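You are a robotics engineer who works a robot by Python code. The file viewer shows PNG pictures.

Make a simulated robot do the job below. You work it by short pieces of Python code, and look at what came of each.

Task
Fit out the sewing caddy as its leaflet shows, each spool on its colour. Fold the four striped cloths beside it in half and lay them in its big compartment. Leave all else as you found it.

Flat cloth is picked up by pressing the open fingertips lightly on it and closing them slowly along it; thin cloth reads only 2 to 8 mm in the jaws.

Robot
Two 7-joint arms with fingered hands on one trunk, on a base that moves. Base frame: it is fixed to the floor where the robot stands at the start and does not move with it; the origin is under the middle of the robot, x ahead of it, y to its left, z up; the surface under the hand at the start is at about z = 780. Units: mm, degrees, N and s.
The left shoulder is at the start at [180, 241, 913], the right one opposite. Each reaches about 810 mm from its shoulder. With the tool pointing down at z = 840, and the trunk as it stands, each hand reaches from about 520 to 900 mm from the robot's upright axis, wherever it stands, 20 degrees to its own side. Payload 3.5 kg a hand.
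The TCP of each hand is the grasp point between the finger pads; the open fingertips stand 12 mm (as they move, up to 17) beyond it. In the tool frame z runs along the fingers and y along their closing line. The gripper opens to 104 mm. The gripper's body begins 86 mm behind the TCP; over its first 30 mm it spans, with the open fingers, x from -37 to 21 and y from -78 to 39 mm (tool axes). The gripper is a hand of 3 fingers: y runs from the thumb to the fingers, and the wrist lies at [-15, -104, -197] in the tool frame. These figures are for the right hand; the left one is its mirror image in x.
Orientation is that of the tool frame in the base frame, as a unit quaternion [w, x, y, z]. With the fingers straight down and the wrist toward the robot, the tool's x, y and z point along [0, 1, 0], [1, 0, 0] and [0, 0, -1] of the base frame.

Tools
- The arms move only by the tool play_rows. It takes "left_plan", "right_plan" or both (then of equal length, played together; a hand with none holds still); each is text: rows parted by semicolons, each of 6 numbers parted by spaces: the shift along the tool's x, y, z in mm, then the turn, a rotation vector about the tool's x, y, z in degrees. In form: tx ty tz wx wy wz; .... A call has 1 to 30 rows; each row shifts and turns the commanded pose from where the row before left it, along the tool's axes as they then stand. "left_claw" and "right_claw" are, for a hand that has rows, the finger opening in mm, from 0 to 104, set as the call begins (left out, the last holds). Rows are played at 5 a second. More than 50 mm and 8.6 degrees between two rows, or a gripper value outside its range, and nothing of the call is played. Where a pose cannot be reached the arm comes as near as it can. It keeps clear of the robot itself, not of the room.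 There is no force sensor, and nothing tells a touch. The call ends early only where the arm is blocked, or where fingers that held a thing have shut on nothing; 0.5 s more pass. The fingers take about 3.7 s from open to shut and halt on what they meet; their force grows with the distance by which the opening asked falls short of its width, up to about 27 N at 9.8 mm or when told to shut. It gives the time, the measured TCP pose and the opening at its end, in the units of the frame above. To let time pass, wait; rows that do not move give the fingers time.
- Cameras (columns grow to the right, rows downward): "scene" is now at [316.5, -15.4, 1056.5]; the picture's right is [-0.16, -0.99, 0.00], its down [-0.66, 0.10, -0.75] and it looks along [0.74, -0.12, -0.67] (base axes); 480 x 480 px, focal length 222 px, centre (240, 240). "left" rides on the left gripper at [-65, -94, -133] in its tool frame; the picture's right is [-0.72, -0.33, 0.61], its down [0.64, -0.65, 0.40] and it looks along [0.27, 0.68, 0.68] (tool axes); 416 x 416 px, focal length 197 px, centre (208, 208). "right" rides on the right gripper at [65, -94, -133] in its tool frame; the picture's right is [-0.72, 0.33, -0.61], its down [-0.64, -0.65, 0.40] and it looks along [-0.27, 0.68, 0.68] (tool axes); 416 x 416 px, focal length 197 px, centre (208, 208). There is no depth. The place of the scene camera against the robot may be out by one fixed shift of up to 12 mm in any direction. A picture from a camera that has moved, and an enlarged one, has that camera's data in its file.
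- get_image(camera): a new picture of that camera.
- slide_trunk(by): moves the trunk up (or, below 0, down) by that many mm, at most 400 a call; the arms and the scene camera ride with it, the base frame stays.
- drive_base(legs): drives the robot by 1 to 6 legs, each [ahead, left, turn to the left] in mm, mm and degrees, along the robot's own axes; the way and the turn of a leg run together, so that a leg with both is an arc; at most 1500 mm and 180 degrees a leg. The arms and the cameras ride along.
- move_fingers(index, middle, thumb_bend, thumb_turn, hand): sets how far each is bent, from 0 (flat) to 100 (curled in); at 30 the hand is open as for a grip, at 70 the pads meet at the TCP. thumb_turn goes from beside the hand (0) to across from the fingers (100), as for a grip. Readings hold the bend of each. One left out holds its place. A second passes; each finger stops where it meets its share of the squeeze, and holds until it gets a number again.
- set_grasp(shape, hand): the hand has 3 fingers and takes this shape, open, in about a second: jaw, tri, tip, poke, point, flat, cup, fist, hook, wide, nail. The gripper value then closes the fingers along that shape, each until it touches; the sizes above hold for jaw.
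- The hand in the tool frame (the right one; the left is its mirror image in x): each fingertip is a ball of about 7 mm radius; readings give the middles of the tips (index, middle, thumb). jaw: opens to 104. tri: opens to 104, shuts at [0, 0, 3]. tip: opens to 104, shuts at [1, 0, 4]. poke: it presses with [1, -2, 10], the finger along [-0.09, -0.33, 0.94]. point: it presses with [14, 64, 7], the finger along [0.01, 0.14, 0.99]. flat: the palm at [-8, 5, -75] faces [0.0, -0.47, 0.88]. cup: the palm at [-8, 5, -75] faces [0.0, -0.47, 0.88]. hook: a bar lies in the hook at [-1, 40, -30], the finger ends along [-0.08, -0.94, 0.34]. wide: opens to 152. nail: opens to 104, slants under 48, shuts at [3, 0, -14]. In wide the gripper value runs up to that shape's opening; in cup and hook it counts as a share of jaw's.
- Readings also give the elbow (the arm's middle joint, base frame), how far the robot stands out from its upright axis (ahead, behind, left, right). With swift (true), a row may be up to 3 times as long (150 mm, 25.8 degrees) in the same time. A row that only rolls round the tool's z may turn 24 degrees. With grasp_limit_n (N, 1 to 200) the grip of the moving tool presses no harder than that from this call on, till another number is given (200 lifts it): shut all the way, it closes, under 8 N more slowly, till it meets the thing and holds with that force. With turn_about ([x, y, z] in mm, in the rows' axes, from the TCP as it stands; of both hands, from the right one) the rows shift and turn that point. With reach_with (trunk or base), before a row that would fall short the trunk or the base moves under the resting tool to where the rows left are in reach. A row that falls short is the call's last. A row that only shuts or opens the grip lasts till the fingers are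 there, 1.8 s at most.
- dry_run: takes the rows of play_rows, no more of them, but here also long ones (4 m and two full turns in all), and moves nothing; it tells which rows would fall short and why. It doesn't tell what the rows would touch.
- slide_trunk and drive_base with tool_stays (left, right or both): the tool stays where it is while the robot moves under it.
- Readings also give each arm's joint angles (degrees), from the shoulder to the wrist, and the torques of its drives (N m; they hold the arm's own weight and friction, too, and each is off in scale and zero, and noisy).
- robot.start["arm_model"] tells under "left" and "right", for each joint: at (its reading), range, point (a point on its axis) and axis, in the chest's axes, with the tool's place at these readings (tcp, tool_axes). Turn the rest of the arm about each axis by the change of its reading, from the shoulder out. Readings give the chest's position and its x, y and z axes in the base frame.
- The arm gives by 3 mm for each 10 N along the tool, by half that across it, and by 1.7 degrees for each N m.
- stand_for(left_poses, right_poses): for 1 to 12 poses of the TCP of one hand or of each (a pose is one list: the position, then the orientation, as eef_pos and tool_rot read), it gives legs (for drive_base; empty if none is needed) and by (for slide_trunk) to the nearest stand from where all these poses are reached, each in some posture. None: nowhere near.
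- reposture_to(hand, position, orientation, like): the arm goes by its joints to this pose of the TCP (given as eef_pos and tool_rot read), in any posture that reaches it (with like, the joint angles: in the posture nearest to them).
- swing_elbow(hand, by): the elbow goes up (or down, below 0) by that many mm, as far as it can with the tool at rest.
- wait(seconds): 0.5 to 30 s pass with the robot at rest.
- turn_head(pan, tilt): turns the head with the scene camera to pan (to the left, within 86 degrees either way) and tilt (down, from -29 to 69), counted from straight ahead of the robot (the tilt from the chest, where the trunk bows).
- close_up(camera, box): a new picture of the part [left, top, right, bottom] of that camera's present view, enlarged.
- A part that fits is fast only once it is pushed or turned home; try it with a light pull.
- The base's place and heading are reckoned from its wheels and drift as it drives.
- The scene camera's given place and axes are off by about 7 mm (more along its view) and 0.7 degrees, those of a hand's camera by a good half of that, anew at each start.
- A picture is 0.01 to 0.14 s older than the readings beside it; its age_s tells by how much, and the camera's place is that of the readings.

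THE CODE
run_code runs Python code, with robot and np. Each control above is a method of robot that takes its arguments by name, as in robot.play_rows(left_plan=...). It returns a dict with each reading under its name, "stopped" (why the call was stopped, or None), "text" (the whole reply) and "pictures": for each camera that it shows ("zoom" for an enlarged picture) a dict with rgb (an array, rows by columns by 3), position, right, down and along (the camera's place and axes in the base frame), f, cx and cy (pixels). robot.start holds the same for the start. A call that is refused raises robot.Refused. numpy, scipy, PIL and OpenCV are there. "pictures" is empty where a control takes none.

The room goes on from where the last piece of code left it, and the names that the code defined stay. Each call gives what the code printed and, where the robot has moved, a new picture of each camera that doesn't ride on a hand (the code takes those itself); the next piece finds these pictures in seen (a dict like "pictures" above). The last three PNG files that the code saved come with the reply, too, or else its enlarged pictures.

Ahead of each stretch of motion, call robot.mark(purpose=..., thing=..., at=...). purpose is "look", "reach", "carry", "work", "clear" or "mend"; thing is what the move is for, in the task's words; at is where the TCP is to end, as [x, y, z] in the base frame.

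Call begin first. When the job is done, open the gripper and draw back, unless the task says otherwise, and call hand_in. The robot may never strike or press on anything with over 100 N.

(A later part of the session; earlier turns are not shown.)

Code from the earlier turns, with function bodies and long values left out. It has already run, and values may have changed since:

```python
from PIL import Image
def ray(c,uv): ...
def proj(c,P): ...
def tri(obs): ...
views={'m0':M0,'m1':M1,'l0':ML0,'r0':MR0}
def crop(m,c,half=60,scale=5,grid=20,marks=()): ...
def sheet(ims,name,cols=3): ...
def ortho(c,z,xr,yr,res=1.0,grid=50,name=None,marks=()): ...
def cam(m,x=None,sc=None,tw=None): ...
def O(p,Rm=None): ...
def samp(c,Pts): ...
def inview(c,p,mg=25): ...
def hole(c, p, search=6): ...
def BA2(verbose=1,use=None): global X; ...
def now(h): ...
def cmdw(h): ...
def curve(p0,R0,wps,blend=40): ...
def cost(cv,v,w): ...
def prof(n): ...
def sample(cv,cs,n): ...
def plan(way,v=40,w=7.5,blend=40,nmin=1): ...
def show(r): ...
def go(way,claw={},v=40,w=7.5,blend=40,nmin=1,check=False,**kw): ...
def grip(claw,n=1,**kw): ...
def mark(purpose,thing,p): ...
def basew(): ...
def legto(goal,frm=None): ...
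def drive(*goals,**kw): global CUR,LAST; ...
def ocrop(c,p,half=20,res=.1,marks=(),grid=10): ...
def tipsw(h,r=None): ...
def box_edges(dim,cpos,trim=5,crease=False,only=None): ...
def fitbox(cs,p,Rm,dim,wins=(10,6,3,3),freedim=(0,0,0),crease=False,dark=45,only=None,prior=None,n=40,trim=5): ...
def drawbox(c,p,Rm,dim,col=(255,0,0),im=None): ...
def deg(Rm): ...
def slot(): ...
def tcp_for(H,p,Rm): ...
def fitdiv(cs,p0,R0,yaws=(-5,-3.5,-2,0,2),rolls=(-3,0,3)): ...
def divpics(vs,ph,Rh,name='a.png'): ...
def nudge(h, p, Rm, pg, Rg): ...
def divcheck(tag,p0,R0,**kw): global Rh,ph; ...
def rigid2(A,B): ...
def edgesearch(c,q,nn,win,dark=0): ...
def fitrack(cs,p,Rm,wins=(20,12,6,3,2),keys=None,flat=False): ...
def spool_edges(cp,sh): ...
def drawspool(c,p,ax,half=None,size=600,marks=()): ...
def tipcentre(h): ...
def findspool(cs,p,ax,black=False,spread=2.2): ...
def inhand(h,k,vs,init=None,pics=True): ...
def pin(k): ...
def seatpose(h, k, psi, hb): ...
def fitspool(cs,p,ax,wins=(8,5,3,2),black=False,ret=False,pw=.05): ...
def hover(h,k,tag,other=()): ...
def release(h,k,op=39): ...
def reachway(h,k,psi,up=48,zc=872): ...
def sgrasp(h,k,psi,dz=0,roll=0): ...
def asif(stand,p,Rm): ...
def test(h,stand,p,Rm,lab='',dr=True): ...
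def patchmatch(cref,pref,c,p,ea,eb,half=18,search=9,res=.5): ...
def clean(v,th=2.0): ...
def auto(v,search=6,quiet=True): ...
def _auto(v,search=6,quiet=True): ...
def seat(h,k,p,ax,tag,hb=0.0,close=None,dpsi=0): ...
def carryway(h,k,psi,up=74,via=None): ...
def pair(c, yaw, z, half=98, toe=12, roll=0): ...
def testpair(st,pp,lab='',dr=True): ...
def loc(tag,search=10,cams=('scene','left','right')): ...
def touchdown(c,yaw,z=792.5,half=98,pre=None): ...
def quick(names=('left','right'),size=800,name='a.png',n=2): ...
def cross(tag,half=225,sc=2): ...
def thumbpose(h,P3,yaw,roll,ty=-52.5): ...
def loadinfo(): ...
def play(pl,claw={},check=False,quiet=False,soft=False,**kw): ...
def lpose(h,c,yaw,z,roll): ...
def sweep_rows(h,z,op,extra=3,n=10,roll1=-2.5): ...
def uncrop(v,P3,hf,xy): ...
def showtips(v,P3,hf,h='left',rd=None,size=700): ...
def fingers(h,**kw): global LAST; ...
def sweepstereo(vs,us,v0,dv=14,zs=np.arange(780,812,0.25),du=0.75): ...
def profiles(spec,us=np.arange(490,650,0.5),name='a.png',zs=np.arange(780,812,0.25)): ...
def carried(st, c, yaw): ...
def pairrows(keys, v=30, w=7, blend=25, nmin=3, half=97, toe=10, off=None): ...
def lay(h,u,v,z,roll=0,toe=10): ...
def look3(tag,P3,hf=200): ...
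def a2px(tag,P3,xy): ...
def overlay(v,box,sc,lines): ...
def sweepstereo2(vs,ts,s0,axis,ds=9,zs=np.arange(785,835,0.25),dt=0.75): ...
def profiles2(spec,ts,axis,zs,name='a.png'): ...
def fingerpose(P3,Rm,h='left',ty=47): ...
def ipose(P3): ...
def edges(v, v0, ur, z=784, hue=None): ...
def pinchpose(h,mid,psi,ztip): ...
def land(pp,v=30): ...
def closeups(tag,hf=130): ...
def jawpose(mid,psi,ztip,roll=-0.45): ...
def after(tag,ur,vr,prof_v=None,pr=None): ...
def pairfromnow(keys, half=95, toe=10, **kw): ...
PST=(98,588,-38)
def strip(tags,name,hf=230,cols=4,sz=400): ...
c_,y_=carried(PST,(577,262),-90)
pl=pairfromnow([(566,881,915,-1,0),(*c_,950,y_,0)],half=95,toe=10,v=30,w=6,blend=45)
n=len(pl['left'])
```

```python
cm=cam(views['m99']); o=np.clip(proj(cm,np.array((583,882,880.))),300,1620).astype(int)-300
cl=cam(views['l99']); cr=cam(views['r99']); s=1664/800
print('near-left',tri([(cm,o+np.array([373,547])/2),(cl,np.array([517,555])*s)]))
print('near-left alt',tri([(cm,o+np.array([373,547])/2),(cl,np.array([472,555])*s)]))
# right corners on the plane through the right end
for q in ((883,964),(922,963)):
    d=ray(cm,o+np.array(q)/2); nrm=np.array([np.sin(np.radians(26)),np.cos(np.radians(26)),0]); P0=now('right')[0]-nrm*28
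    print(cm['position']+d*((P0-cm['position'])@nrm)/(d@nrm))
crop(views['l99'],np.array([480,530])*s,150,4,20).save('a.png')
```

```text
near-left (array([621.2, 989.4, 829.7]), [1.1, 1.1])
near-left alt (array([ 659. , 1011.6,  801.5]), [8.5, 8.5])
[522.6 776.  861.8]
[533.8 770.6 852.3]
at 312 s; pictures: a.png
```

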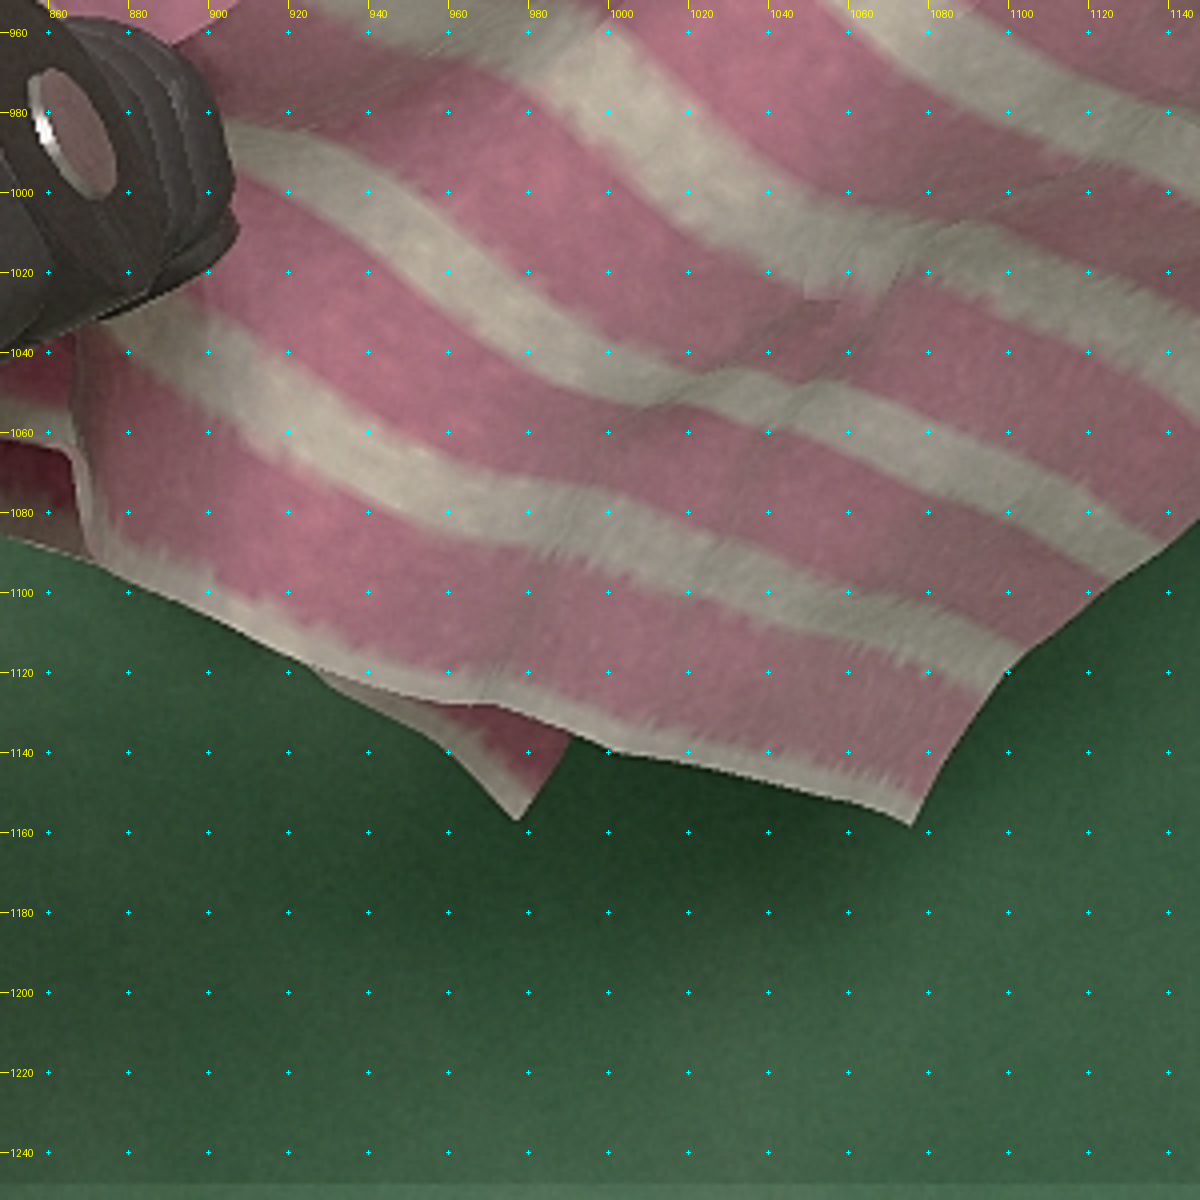

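```python
ydir=np.array([np.cos(np.radians(-26)),np.sin(np.radians(-26)),0]); P0=np.array([583.4,882.6,0])-ydir*10
for q in ((373,547),(440,608),(520,692),(575,765),(597,815),(690,893),(790,912),(883,964)):
    d=ray(cm,o+np.array(q)/2); print(np.round(cm['position']+d*((P0-cm['position'])@ydir)/(d@ydir)))
profiles2([(('l99','r99'),v) for v in (900,930)],np.arange(540,640,0.5),0,np.arange(815,870,0.25),'c.png')
```

```text
[626. 992. 826.]
[607. 954. 830.]
[588. 914. 830.]
[576. 889. 823.]
[571. 880. 811.]
[552. 841. 820.]
[534. 804. 852.]
[520. 775. 866.]
at 312 s; pictures: c.png
```

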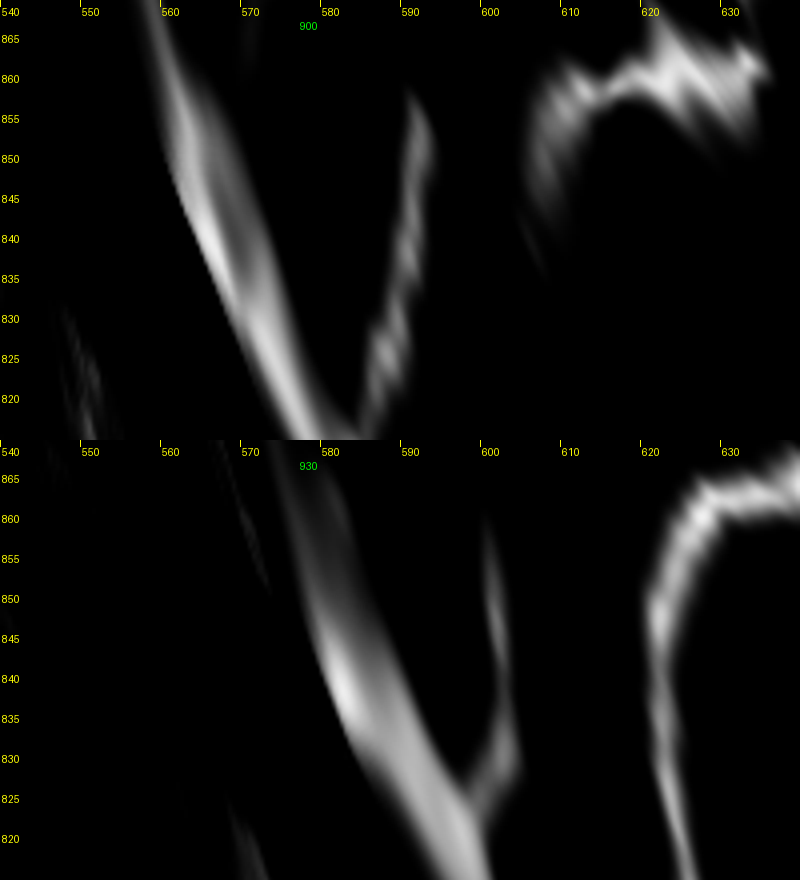

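```python
mark('carry','pink cloth',(577,262,950))
drive(PST)
loc('100')
look3('100b',(577,262,850))
print(now('left')[0],now('right')[0])
```

```text
t 314.8 stop None
 left [670.8 256.9 966.3] err [0. 0. 0.] [0. 0. 0.] open 0.0 q [109, 26, -67, 69, 95, -78, -19]
 right [481.1 259.  945.5] err [0. 0. 0.] [0. 0. 0.] open 0.0 q [138, 4, -101, 100, -88, 102, -49]
base [102.  582.9 -38.4] [283.5, 468.9, 1042.3] [690.0, 240.0, 420.0, 300.0]
base [102.2 583.3 -38.6] [-2.4  5.3 -0.1] {'m100': 5, 'l100': 7, 'r100': 8}
[670.  255.6 966.3] [480.3 258.2 945.5]
at 316 s; pictures: scene, a.png, b.png
```

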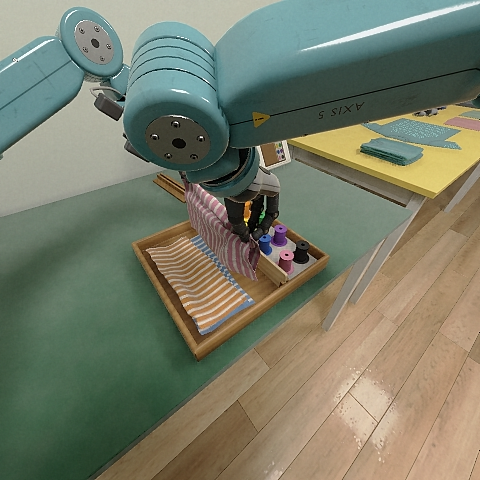

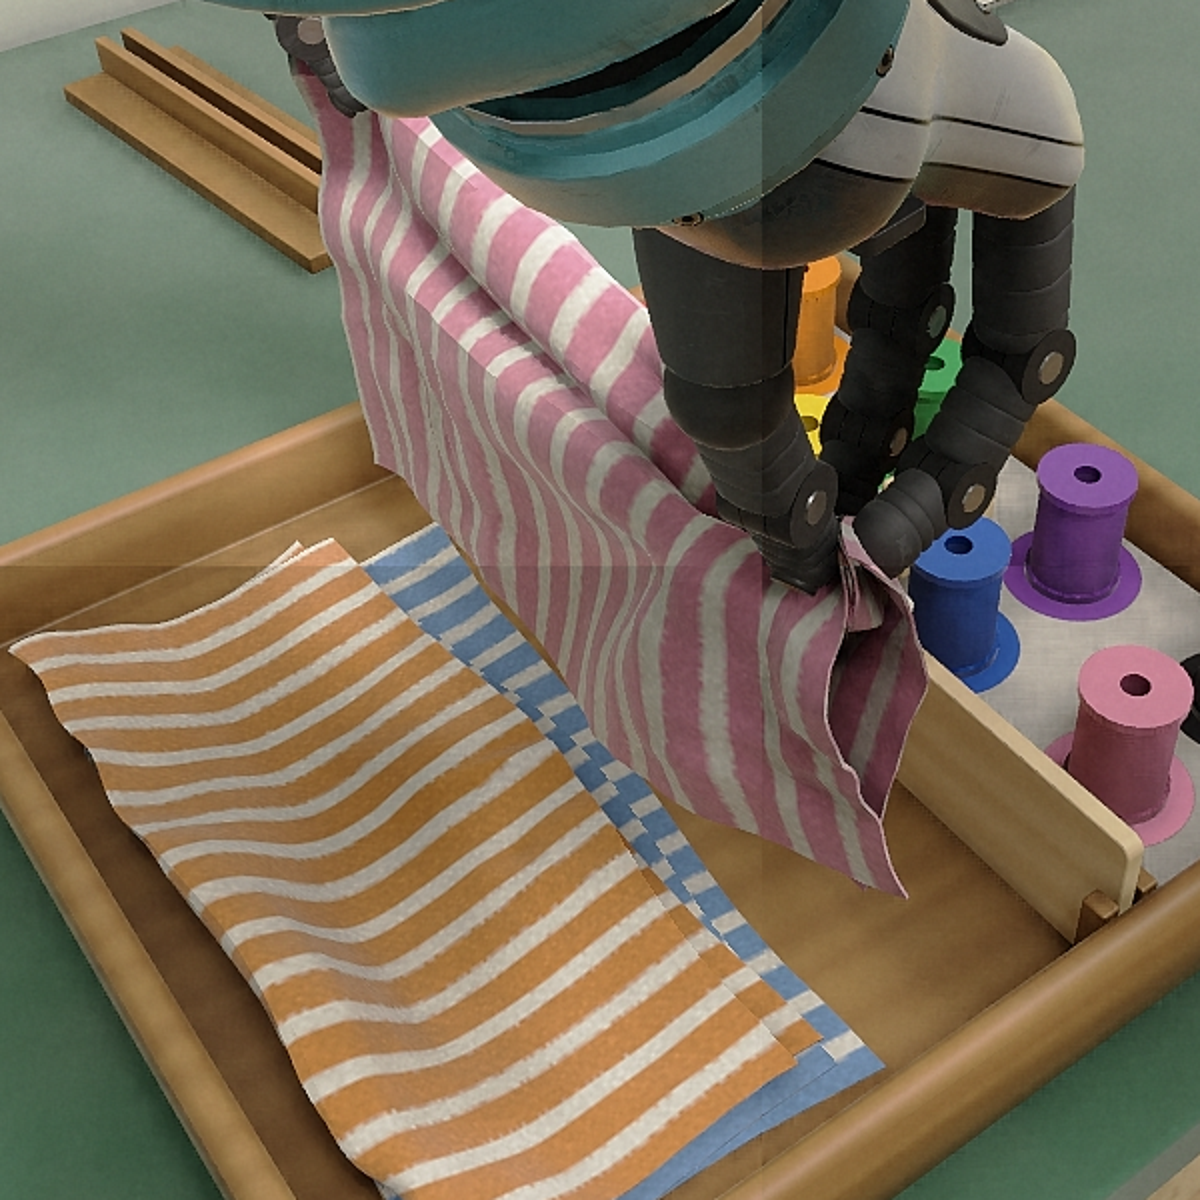

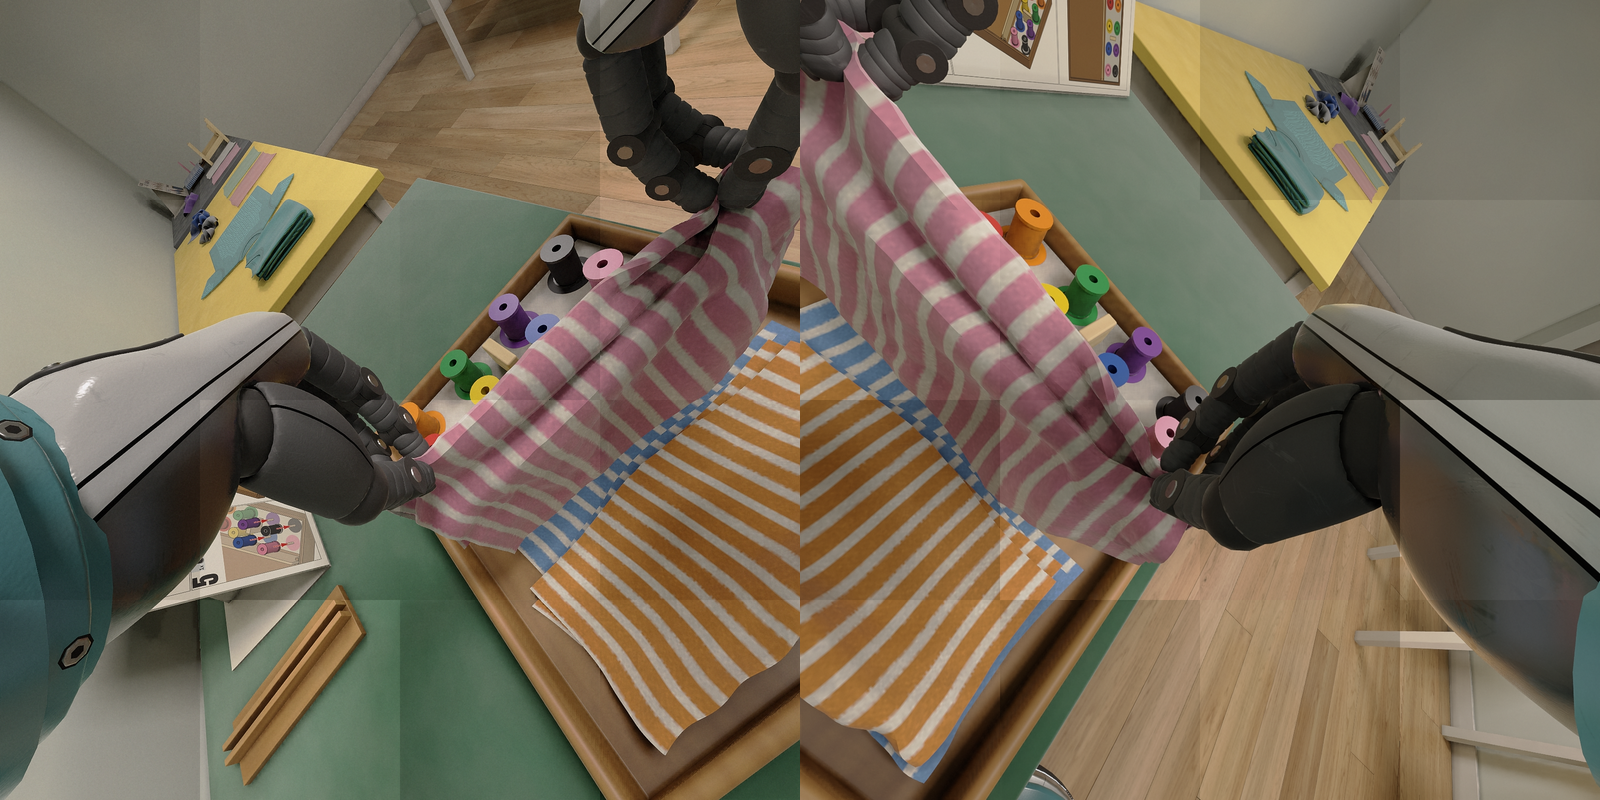

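```python
keysL=[(226,943,0),(222,925,0),(234,899,0),(262,868,-2),(300,838,-5),(337,817,-7)]
keysR=[(228,908,0),(224,884,0),(236,865,0),(262,844,-2),(290,826,-5),(318,813,-8)]
def layrows(keysL,keysR,uL=672.5,uR=482.5,steps=None):
    out={}
    for h,ks,u in(('left',keysL,uL),('right',keysR,uR)):
        p0,R0=cmdw(h); K=np.array([(p0[1],p0[2],0)]+ks,float); t=np.arange(len(K))
        from scipy.interpolate import PchipInterpolator
        f=PchipInterpolator(t,K); ts=steps
        out[h]=[lay(h,p0[0]+(u-p0[0])*min(1,s),*f(s)) for s in ts]
    return out
steps=[0.25,0.62,1,1.6,2.2,2.8,3.35,3.85,4.35,4.85,5.3,5.7,6]
pl=layrows(keysL,keysR,steps=steps)
for a,b in zip(pl['left'],pl['right']): print(np.round(a[0]),np.round(b[0]),round(np.linalg.norm(a[0]-b[0])))
print(play(pl,check=True))
```

```text
[671. 245. 960.] [481. 248. 935.] 191
[672. 233. 951.] [482. 235. 920.] 192
[672. 226. 943.] [482. 228. 908.] 193
[672. 223. 932.] [482. 225. 893.] 194
[672. 223. 920.] [482. 225. 880.] 194
[672. 231. 905.] [482. 233. 869.] 193
[672. 242. 889.] [482. 244. 858.] 192
[672. 257. 873.] [482. 258. 847.] 192
[672. 274. 857.] [482. 272. 837.] 191
[672. 294. 842.] [482. 286. 828.] 191
[672. 311. 831.] [482. 298. 822.] 191
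[672. 326. 822.] [482. 310. 816.] 191
[672. 337. 817.] [482. 318. 813.] 191
13 rows: ['every row is in reach']
True
at 316 s; pictures: scene
```

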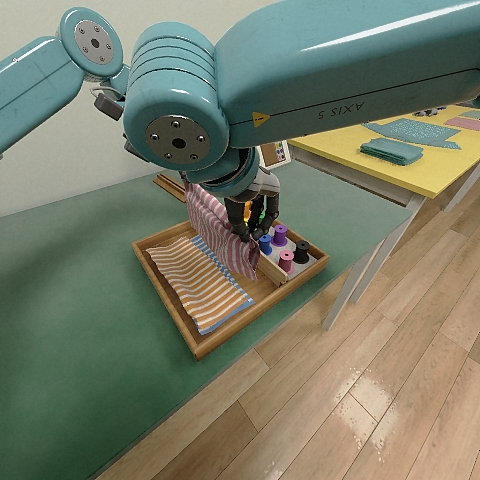

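```python
mark('carry','pink cloth',(577,328,815))
play(pl,soft=True)
look3('101',(577,280,805))
sheet([ortho(cam(views[v+'101']),798,(420,740),(180,420),0.45,grid=50) for v in'mlr'],'c.png',3)
```

```text
t 319.2 stop None
 left [672.5 336.7 817.3] err [-0.  -0.3  0.3] [ 0.1 -0.2  0.2] open 0.0 q [86, 49, -67, 96, 90, -56, -21]
 right [482.3 318.  813.2] err [-0.2  0.   0.2] [-0.1 -0.1 -0.1] open 0.0 q [115, -11, -104, 98, -107, 113, -33] left joints allow a turn about the tool's z of: [140.0, -190.0] right joints allow a turn about the tool's z of: [240.0, -120.0]
at 319 s; pictures: scene, a.png, b.png, c.png
```

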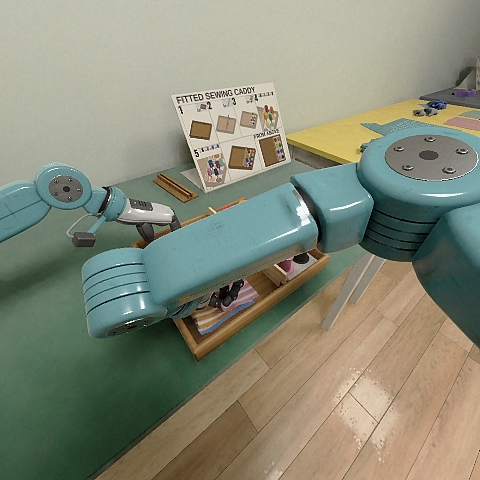

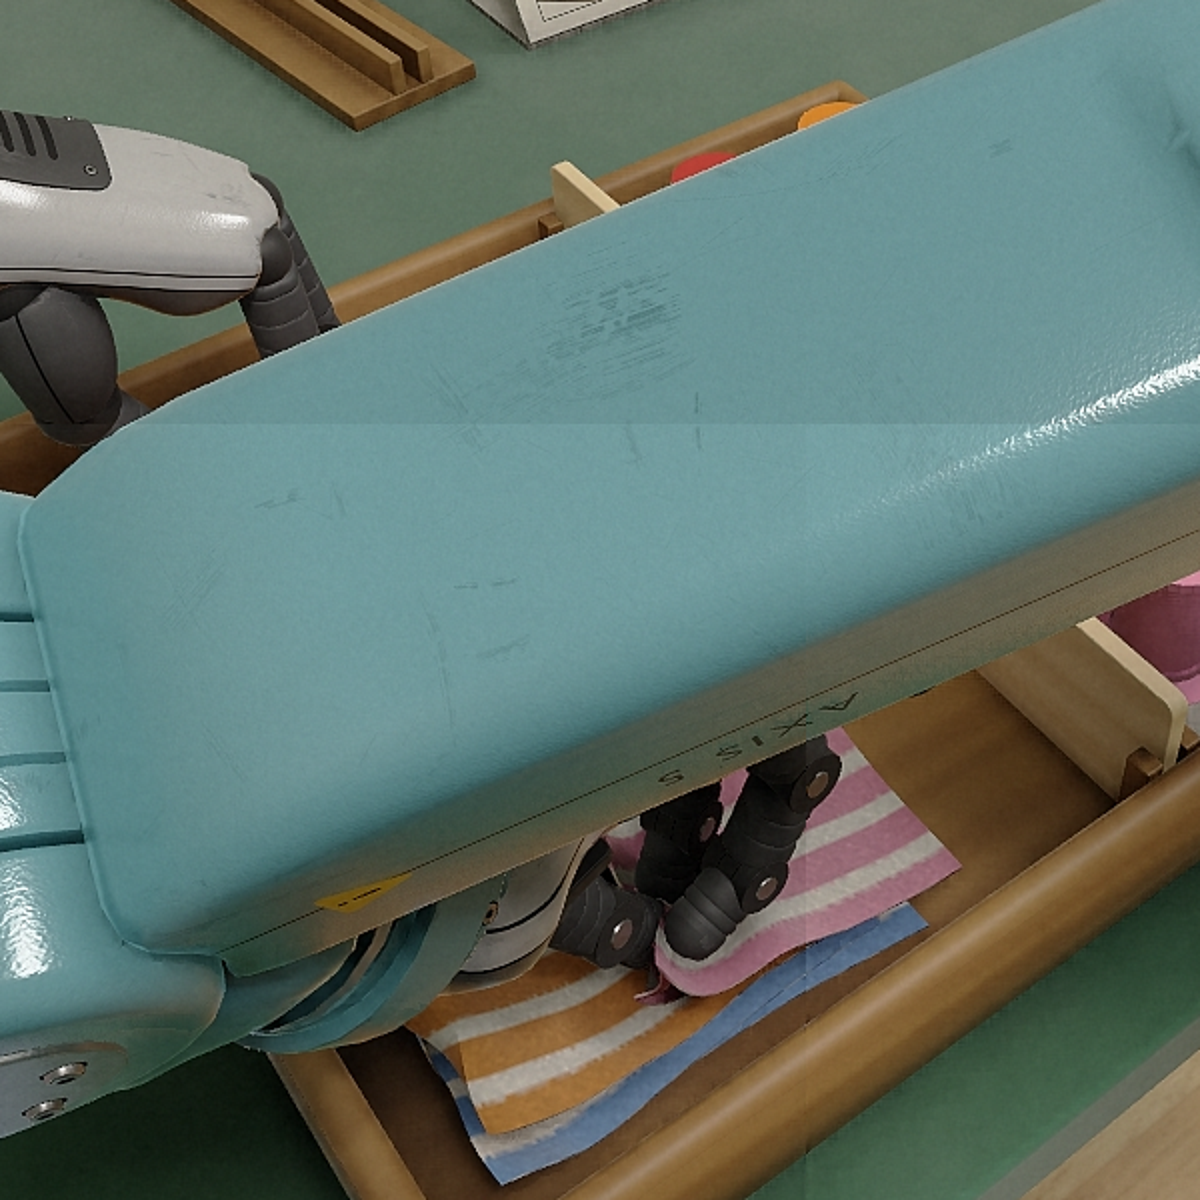

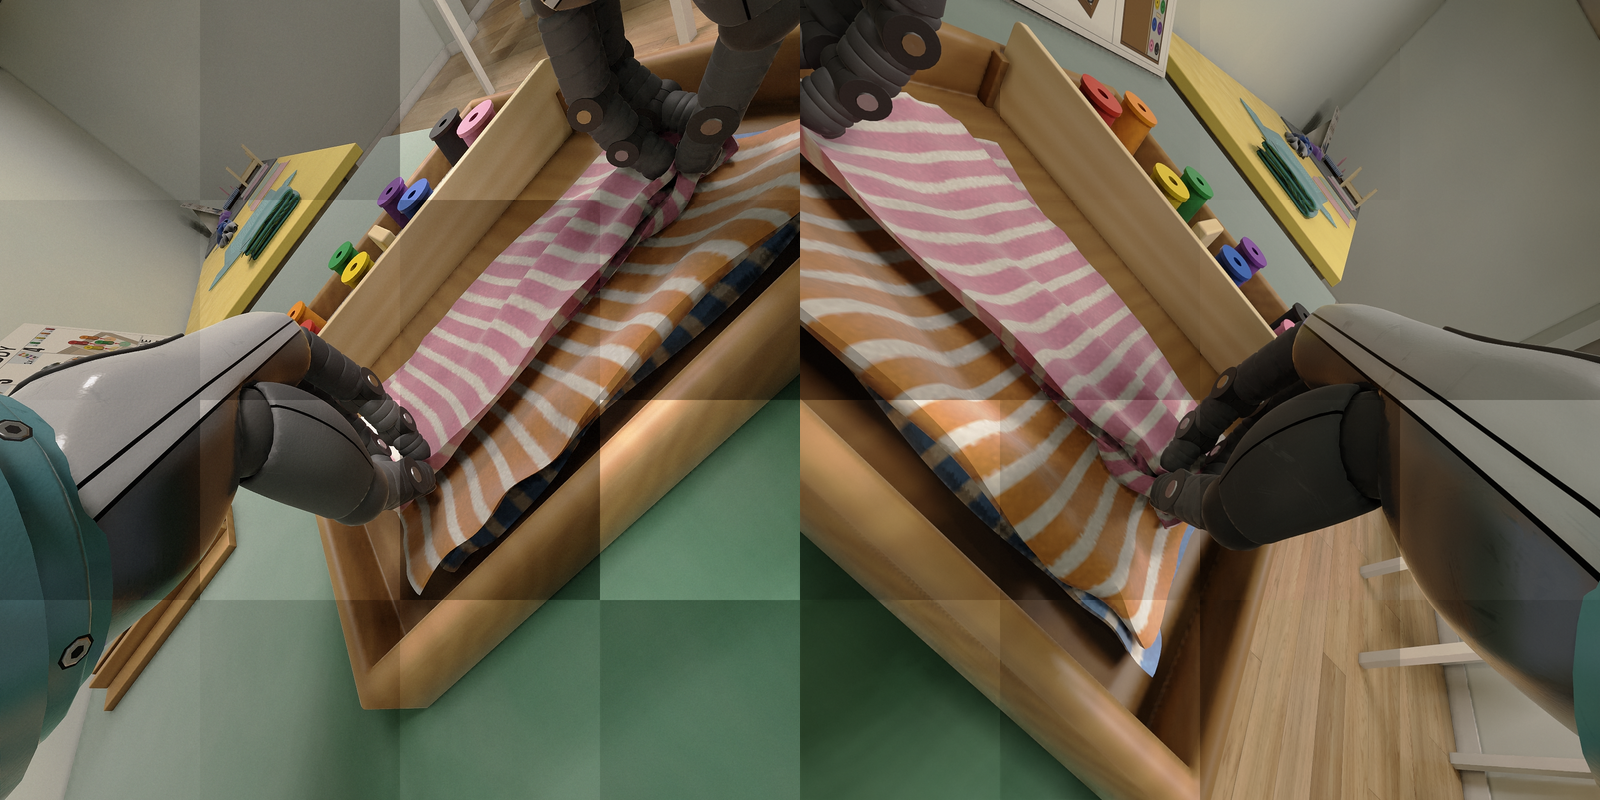

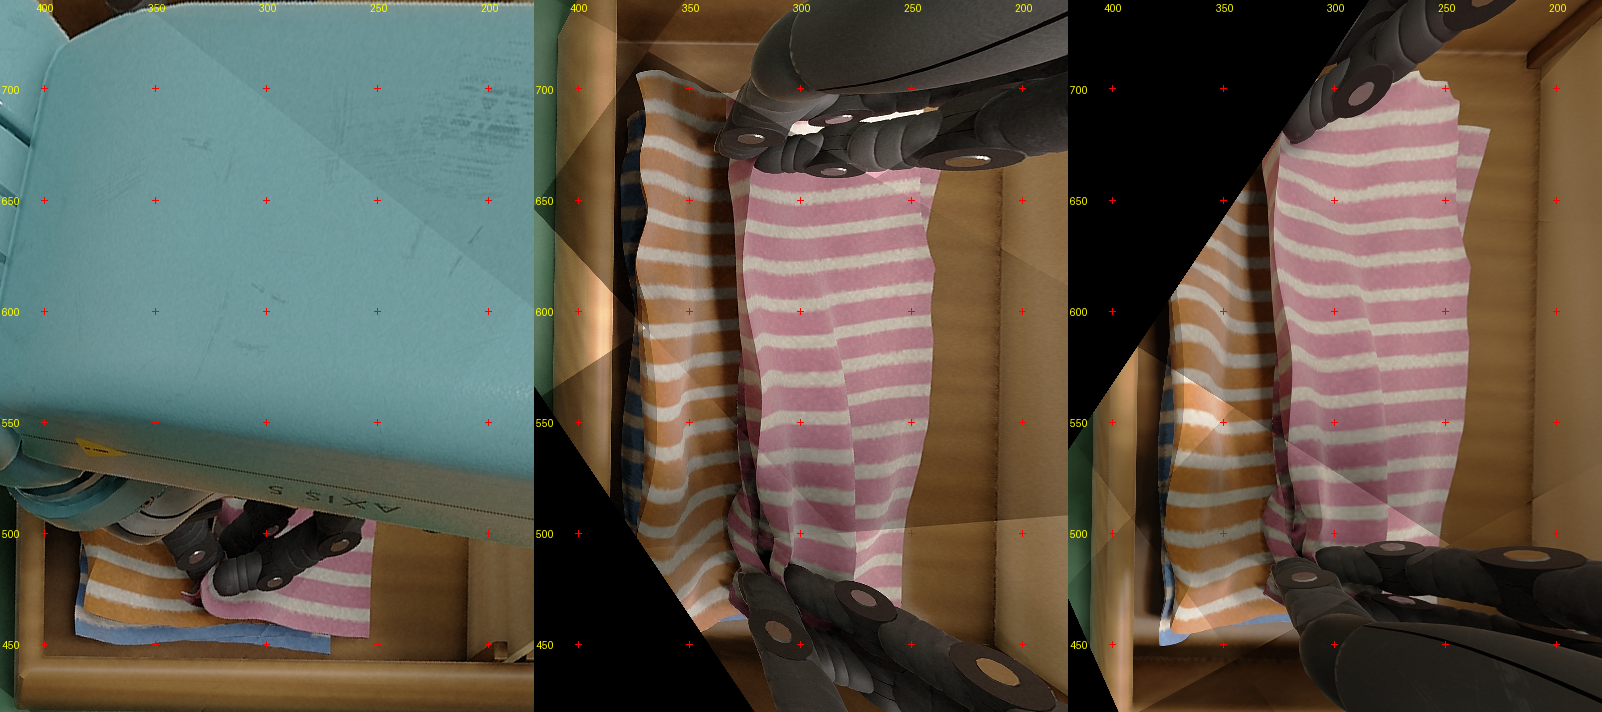

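```python
profiles2([(('l101','r101'),u) for u in (520,570,630)],np.arange(225,385,0.5),1,np.arange(788,836,0.25),'a.png')
cross('102',300,1); Image.open('a.png').save('b.png')
profiles2([(('l101','r101'),u) for u in (520,570,630)],np.arange(225,385,0.5),1,np.arange(788,836,0.25),'a.png')
```

```text
at 319 s; pictures: b.png, a.png
```

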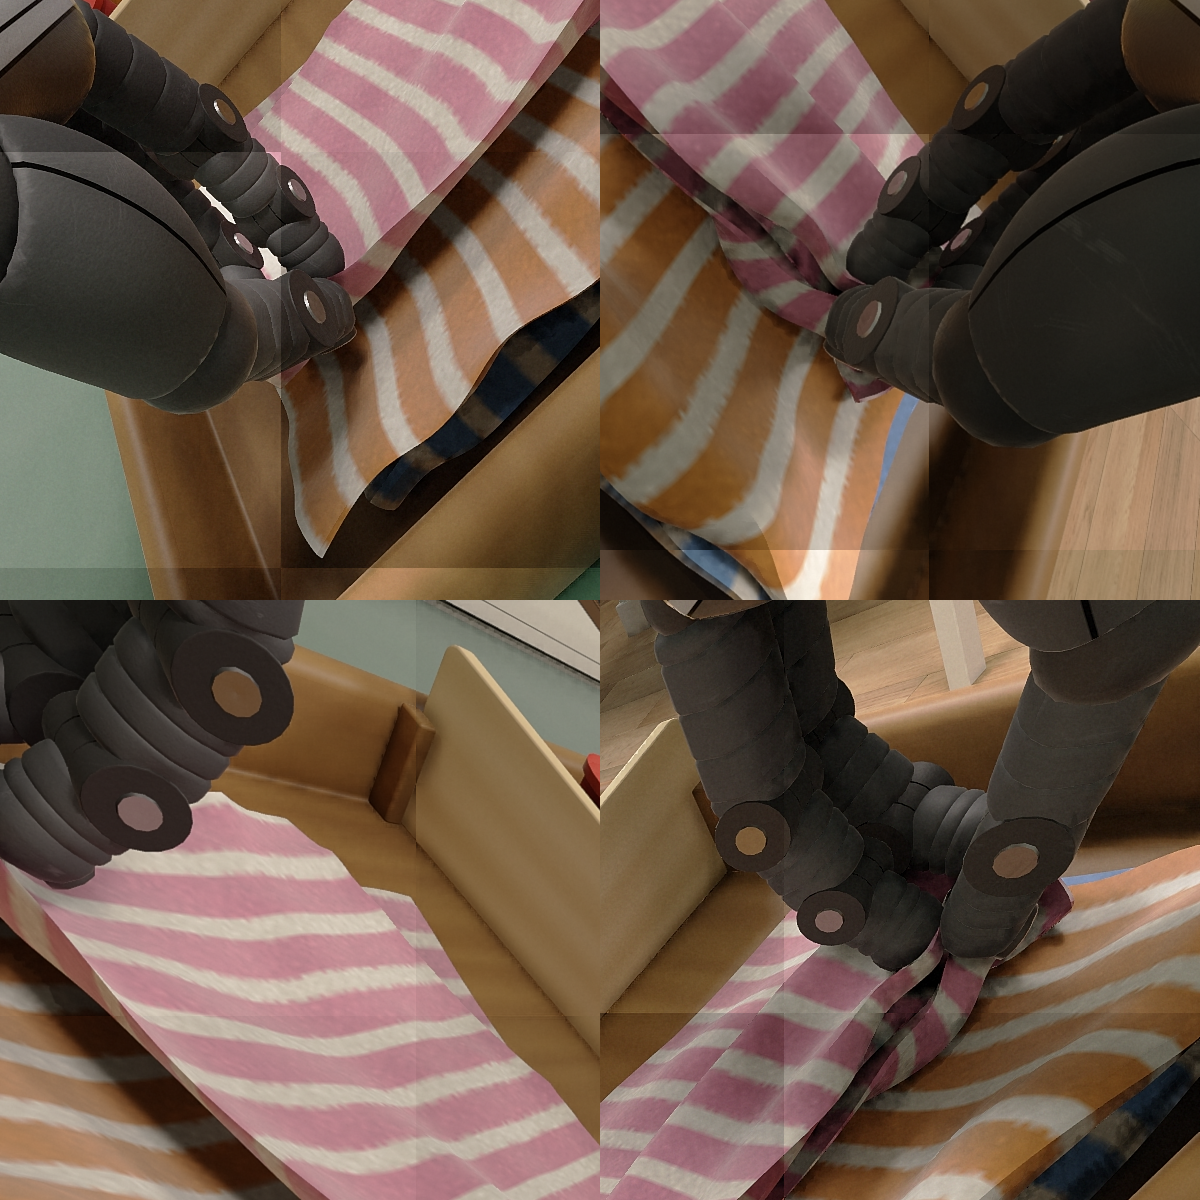

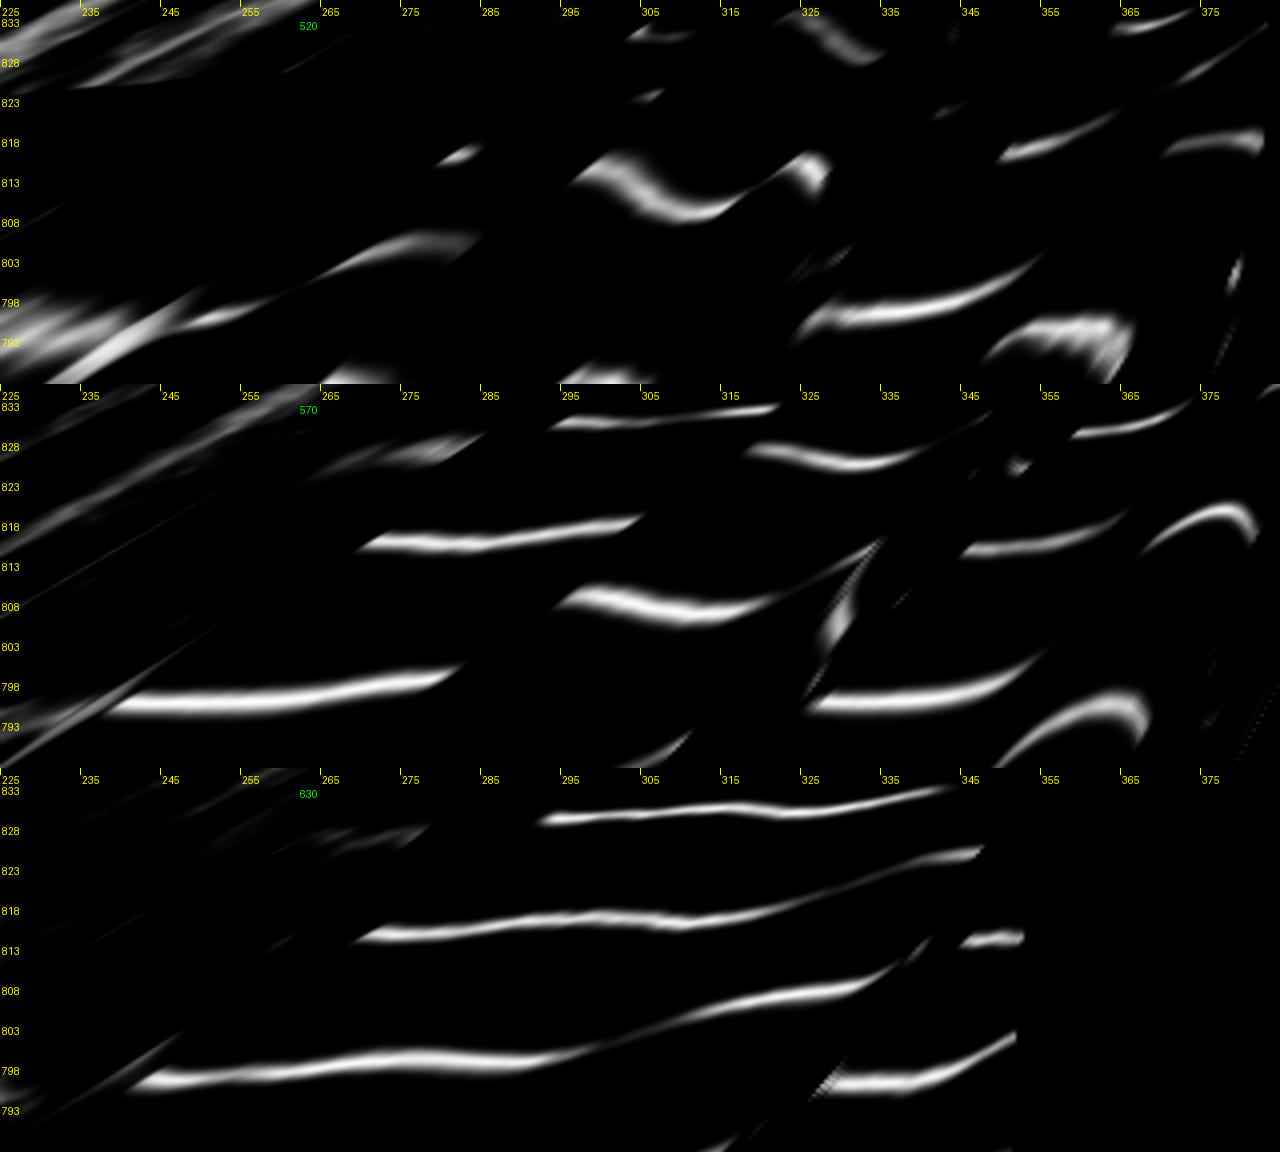

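```python
pl={'left':[lay('left',672.5,337+5*s,817+0.5*s,-7) for s in (0.25,0.65,1)],'right':[lay('right',482.5,318+22*s,813+4*min(1,1.6*s),-8+1*s) for s in (0.25,0.65,1)]}
if play(pl,check=True):
    mark('carry','pink cloth',(577,341,817))
    play(pl,soft=True)
    cross('103',300,1)
    sheet([ortho(cam(views[v+'103']),798,(420,740),(180,420),0.45,grid=50) for v in'mlr'],'c.png',3)
```

```text
3 rows: ['every row is in reach']
t 320.7 stop None
 left [672.6 341.3 817.5] err [ 0.1 -0.7  0. ] [ 0.1 -0.2  0.2] open 0.0 q [86, 50, -67, 97, 91, -56, -21]
 right [482.  339.5 817.1] err [-0.5 -0.5  0.1] [ 0.3 -0.1 -0.1] open 0.0 q [114, -13, -101, 97, -106, 115, -32] left joints allow a turn about the tool's z of: [140.0, -180.0] right joints allow a turn about the tool's z of: [260.0, -120.0]
at 321 s; pictures: scene, a.png, c.png
```

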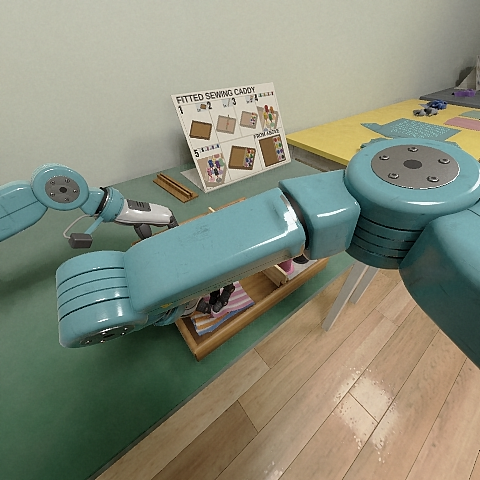

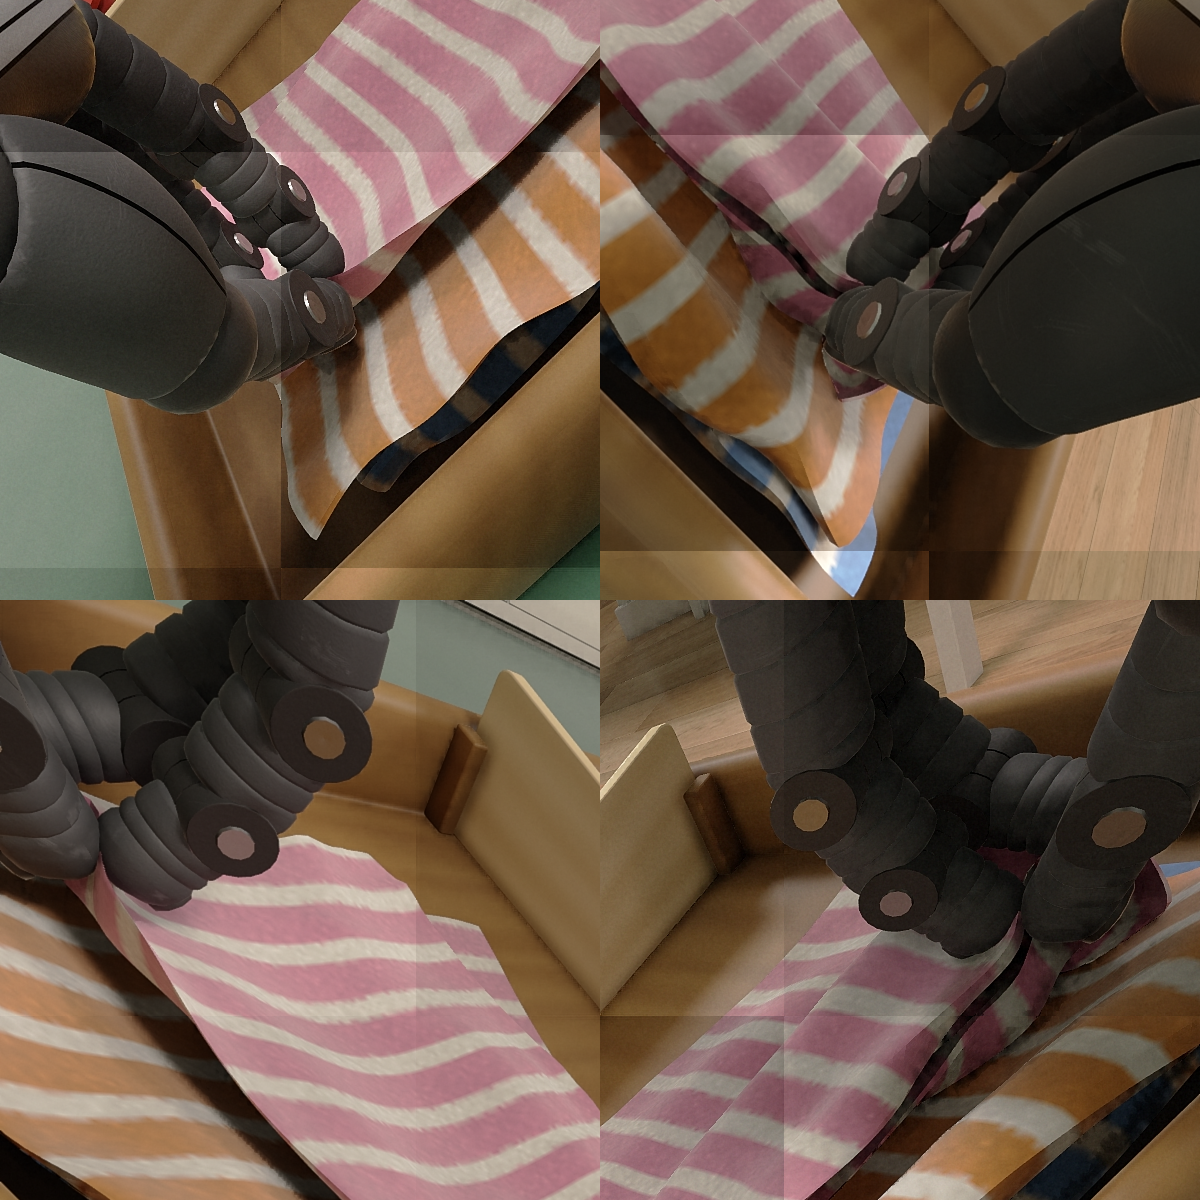

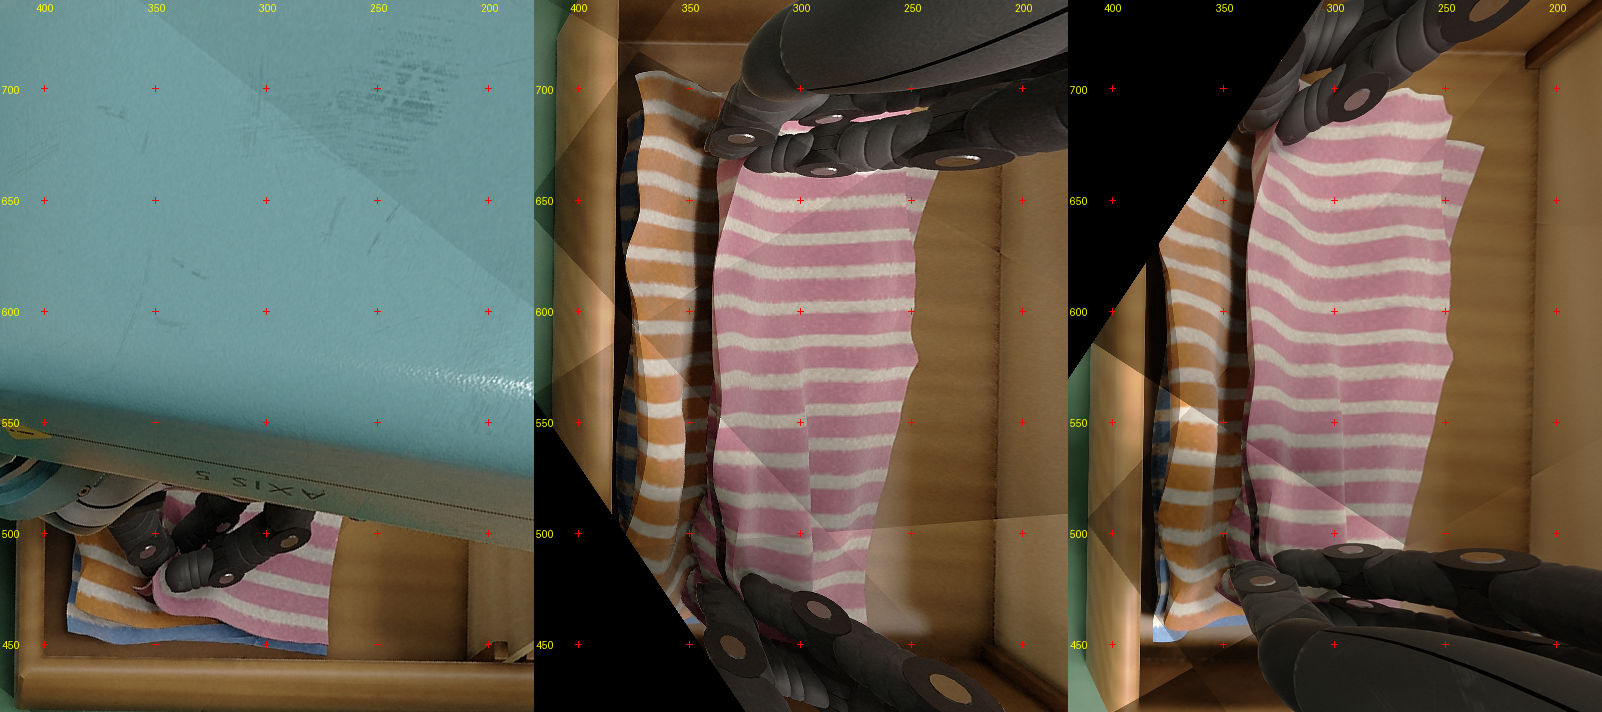

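```python
mark('clear','pink cloth',(482.5,338,850))
pl={'right':[lay('right',482.5,v,z,r) for v,z,r in((339,817.5,-6.5),(338,819,-5.5),(338,823,-4),(338,832,-2.5),(338,843,-1),(338,850,0))]}
if play(pl,check=True):
    play(pl,{'right':30},soft=True)
    cross('104',300,1)
    sheet([ortho(cam(views[v+'104']),802,(420,740),(200,420),0.42,grid=50) for v in'mlr'],'c.png',3)
    profiles2([(('l104','r104'),u) for u in (490,520,570)],np.arange(235,395,0.5),1,np.arange(788,836,0.25),'b.png')
```

```text
6 rows: ['every row is in reach']
t 322.3 stop None
 left [672.8 341.2 817.4] err [ 0.3 -0.8 -0.1] [ 0.2 -0.2  0.2] open 0.0 q [86, 50, -67, 97, 91, -56, -21]
 right [482.1 338.  850.6] err [-0.4 -0.   0.6] [-0.1 -0.  -0.1] open 29.8 q [116, -8, -95, 99, -103, 114, -35] right joints allow a turn about the tool's z of: [270.0, -120.0]
at 322 s; pictures: scene, a.png, c.png, b.png
```

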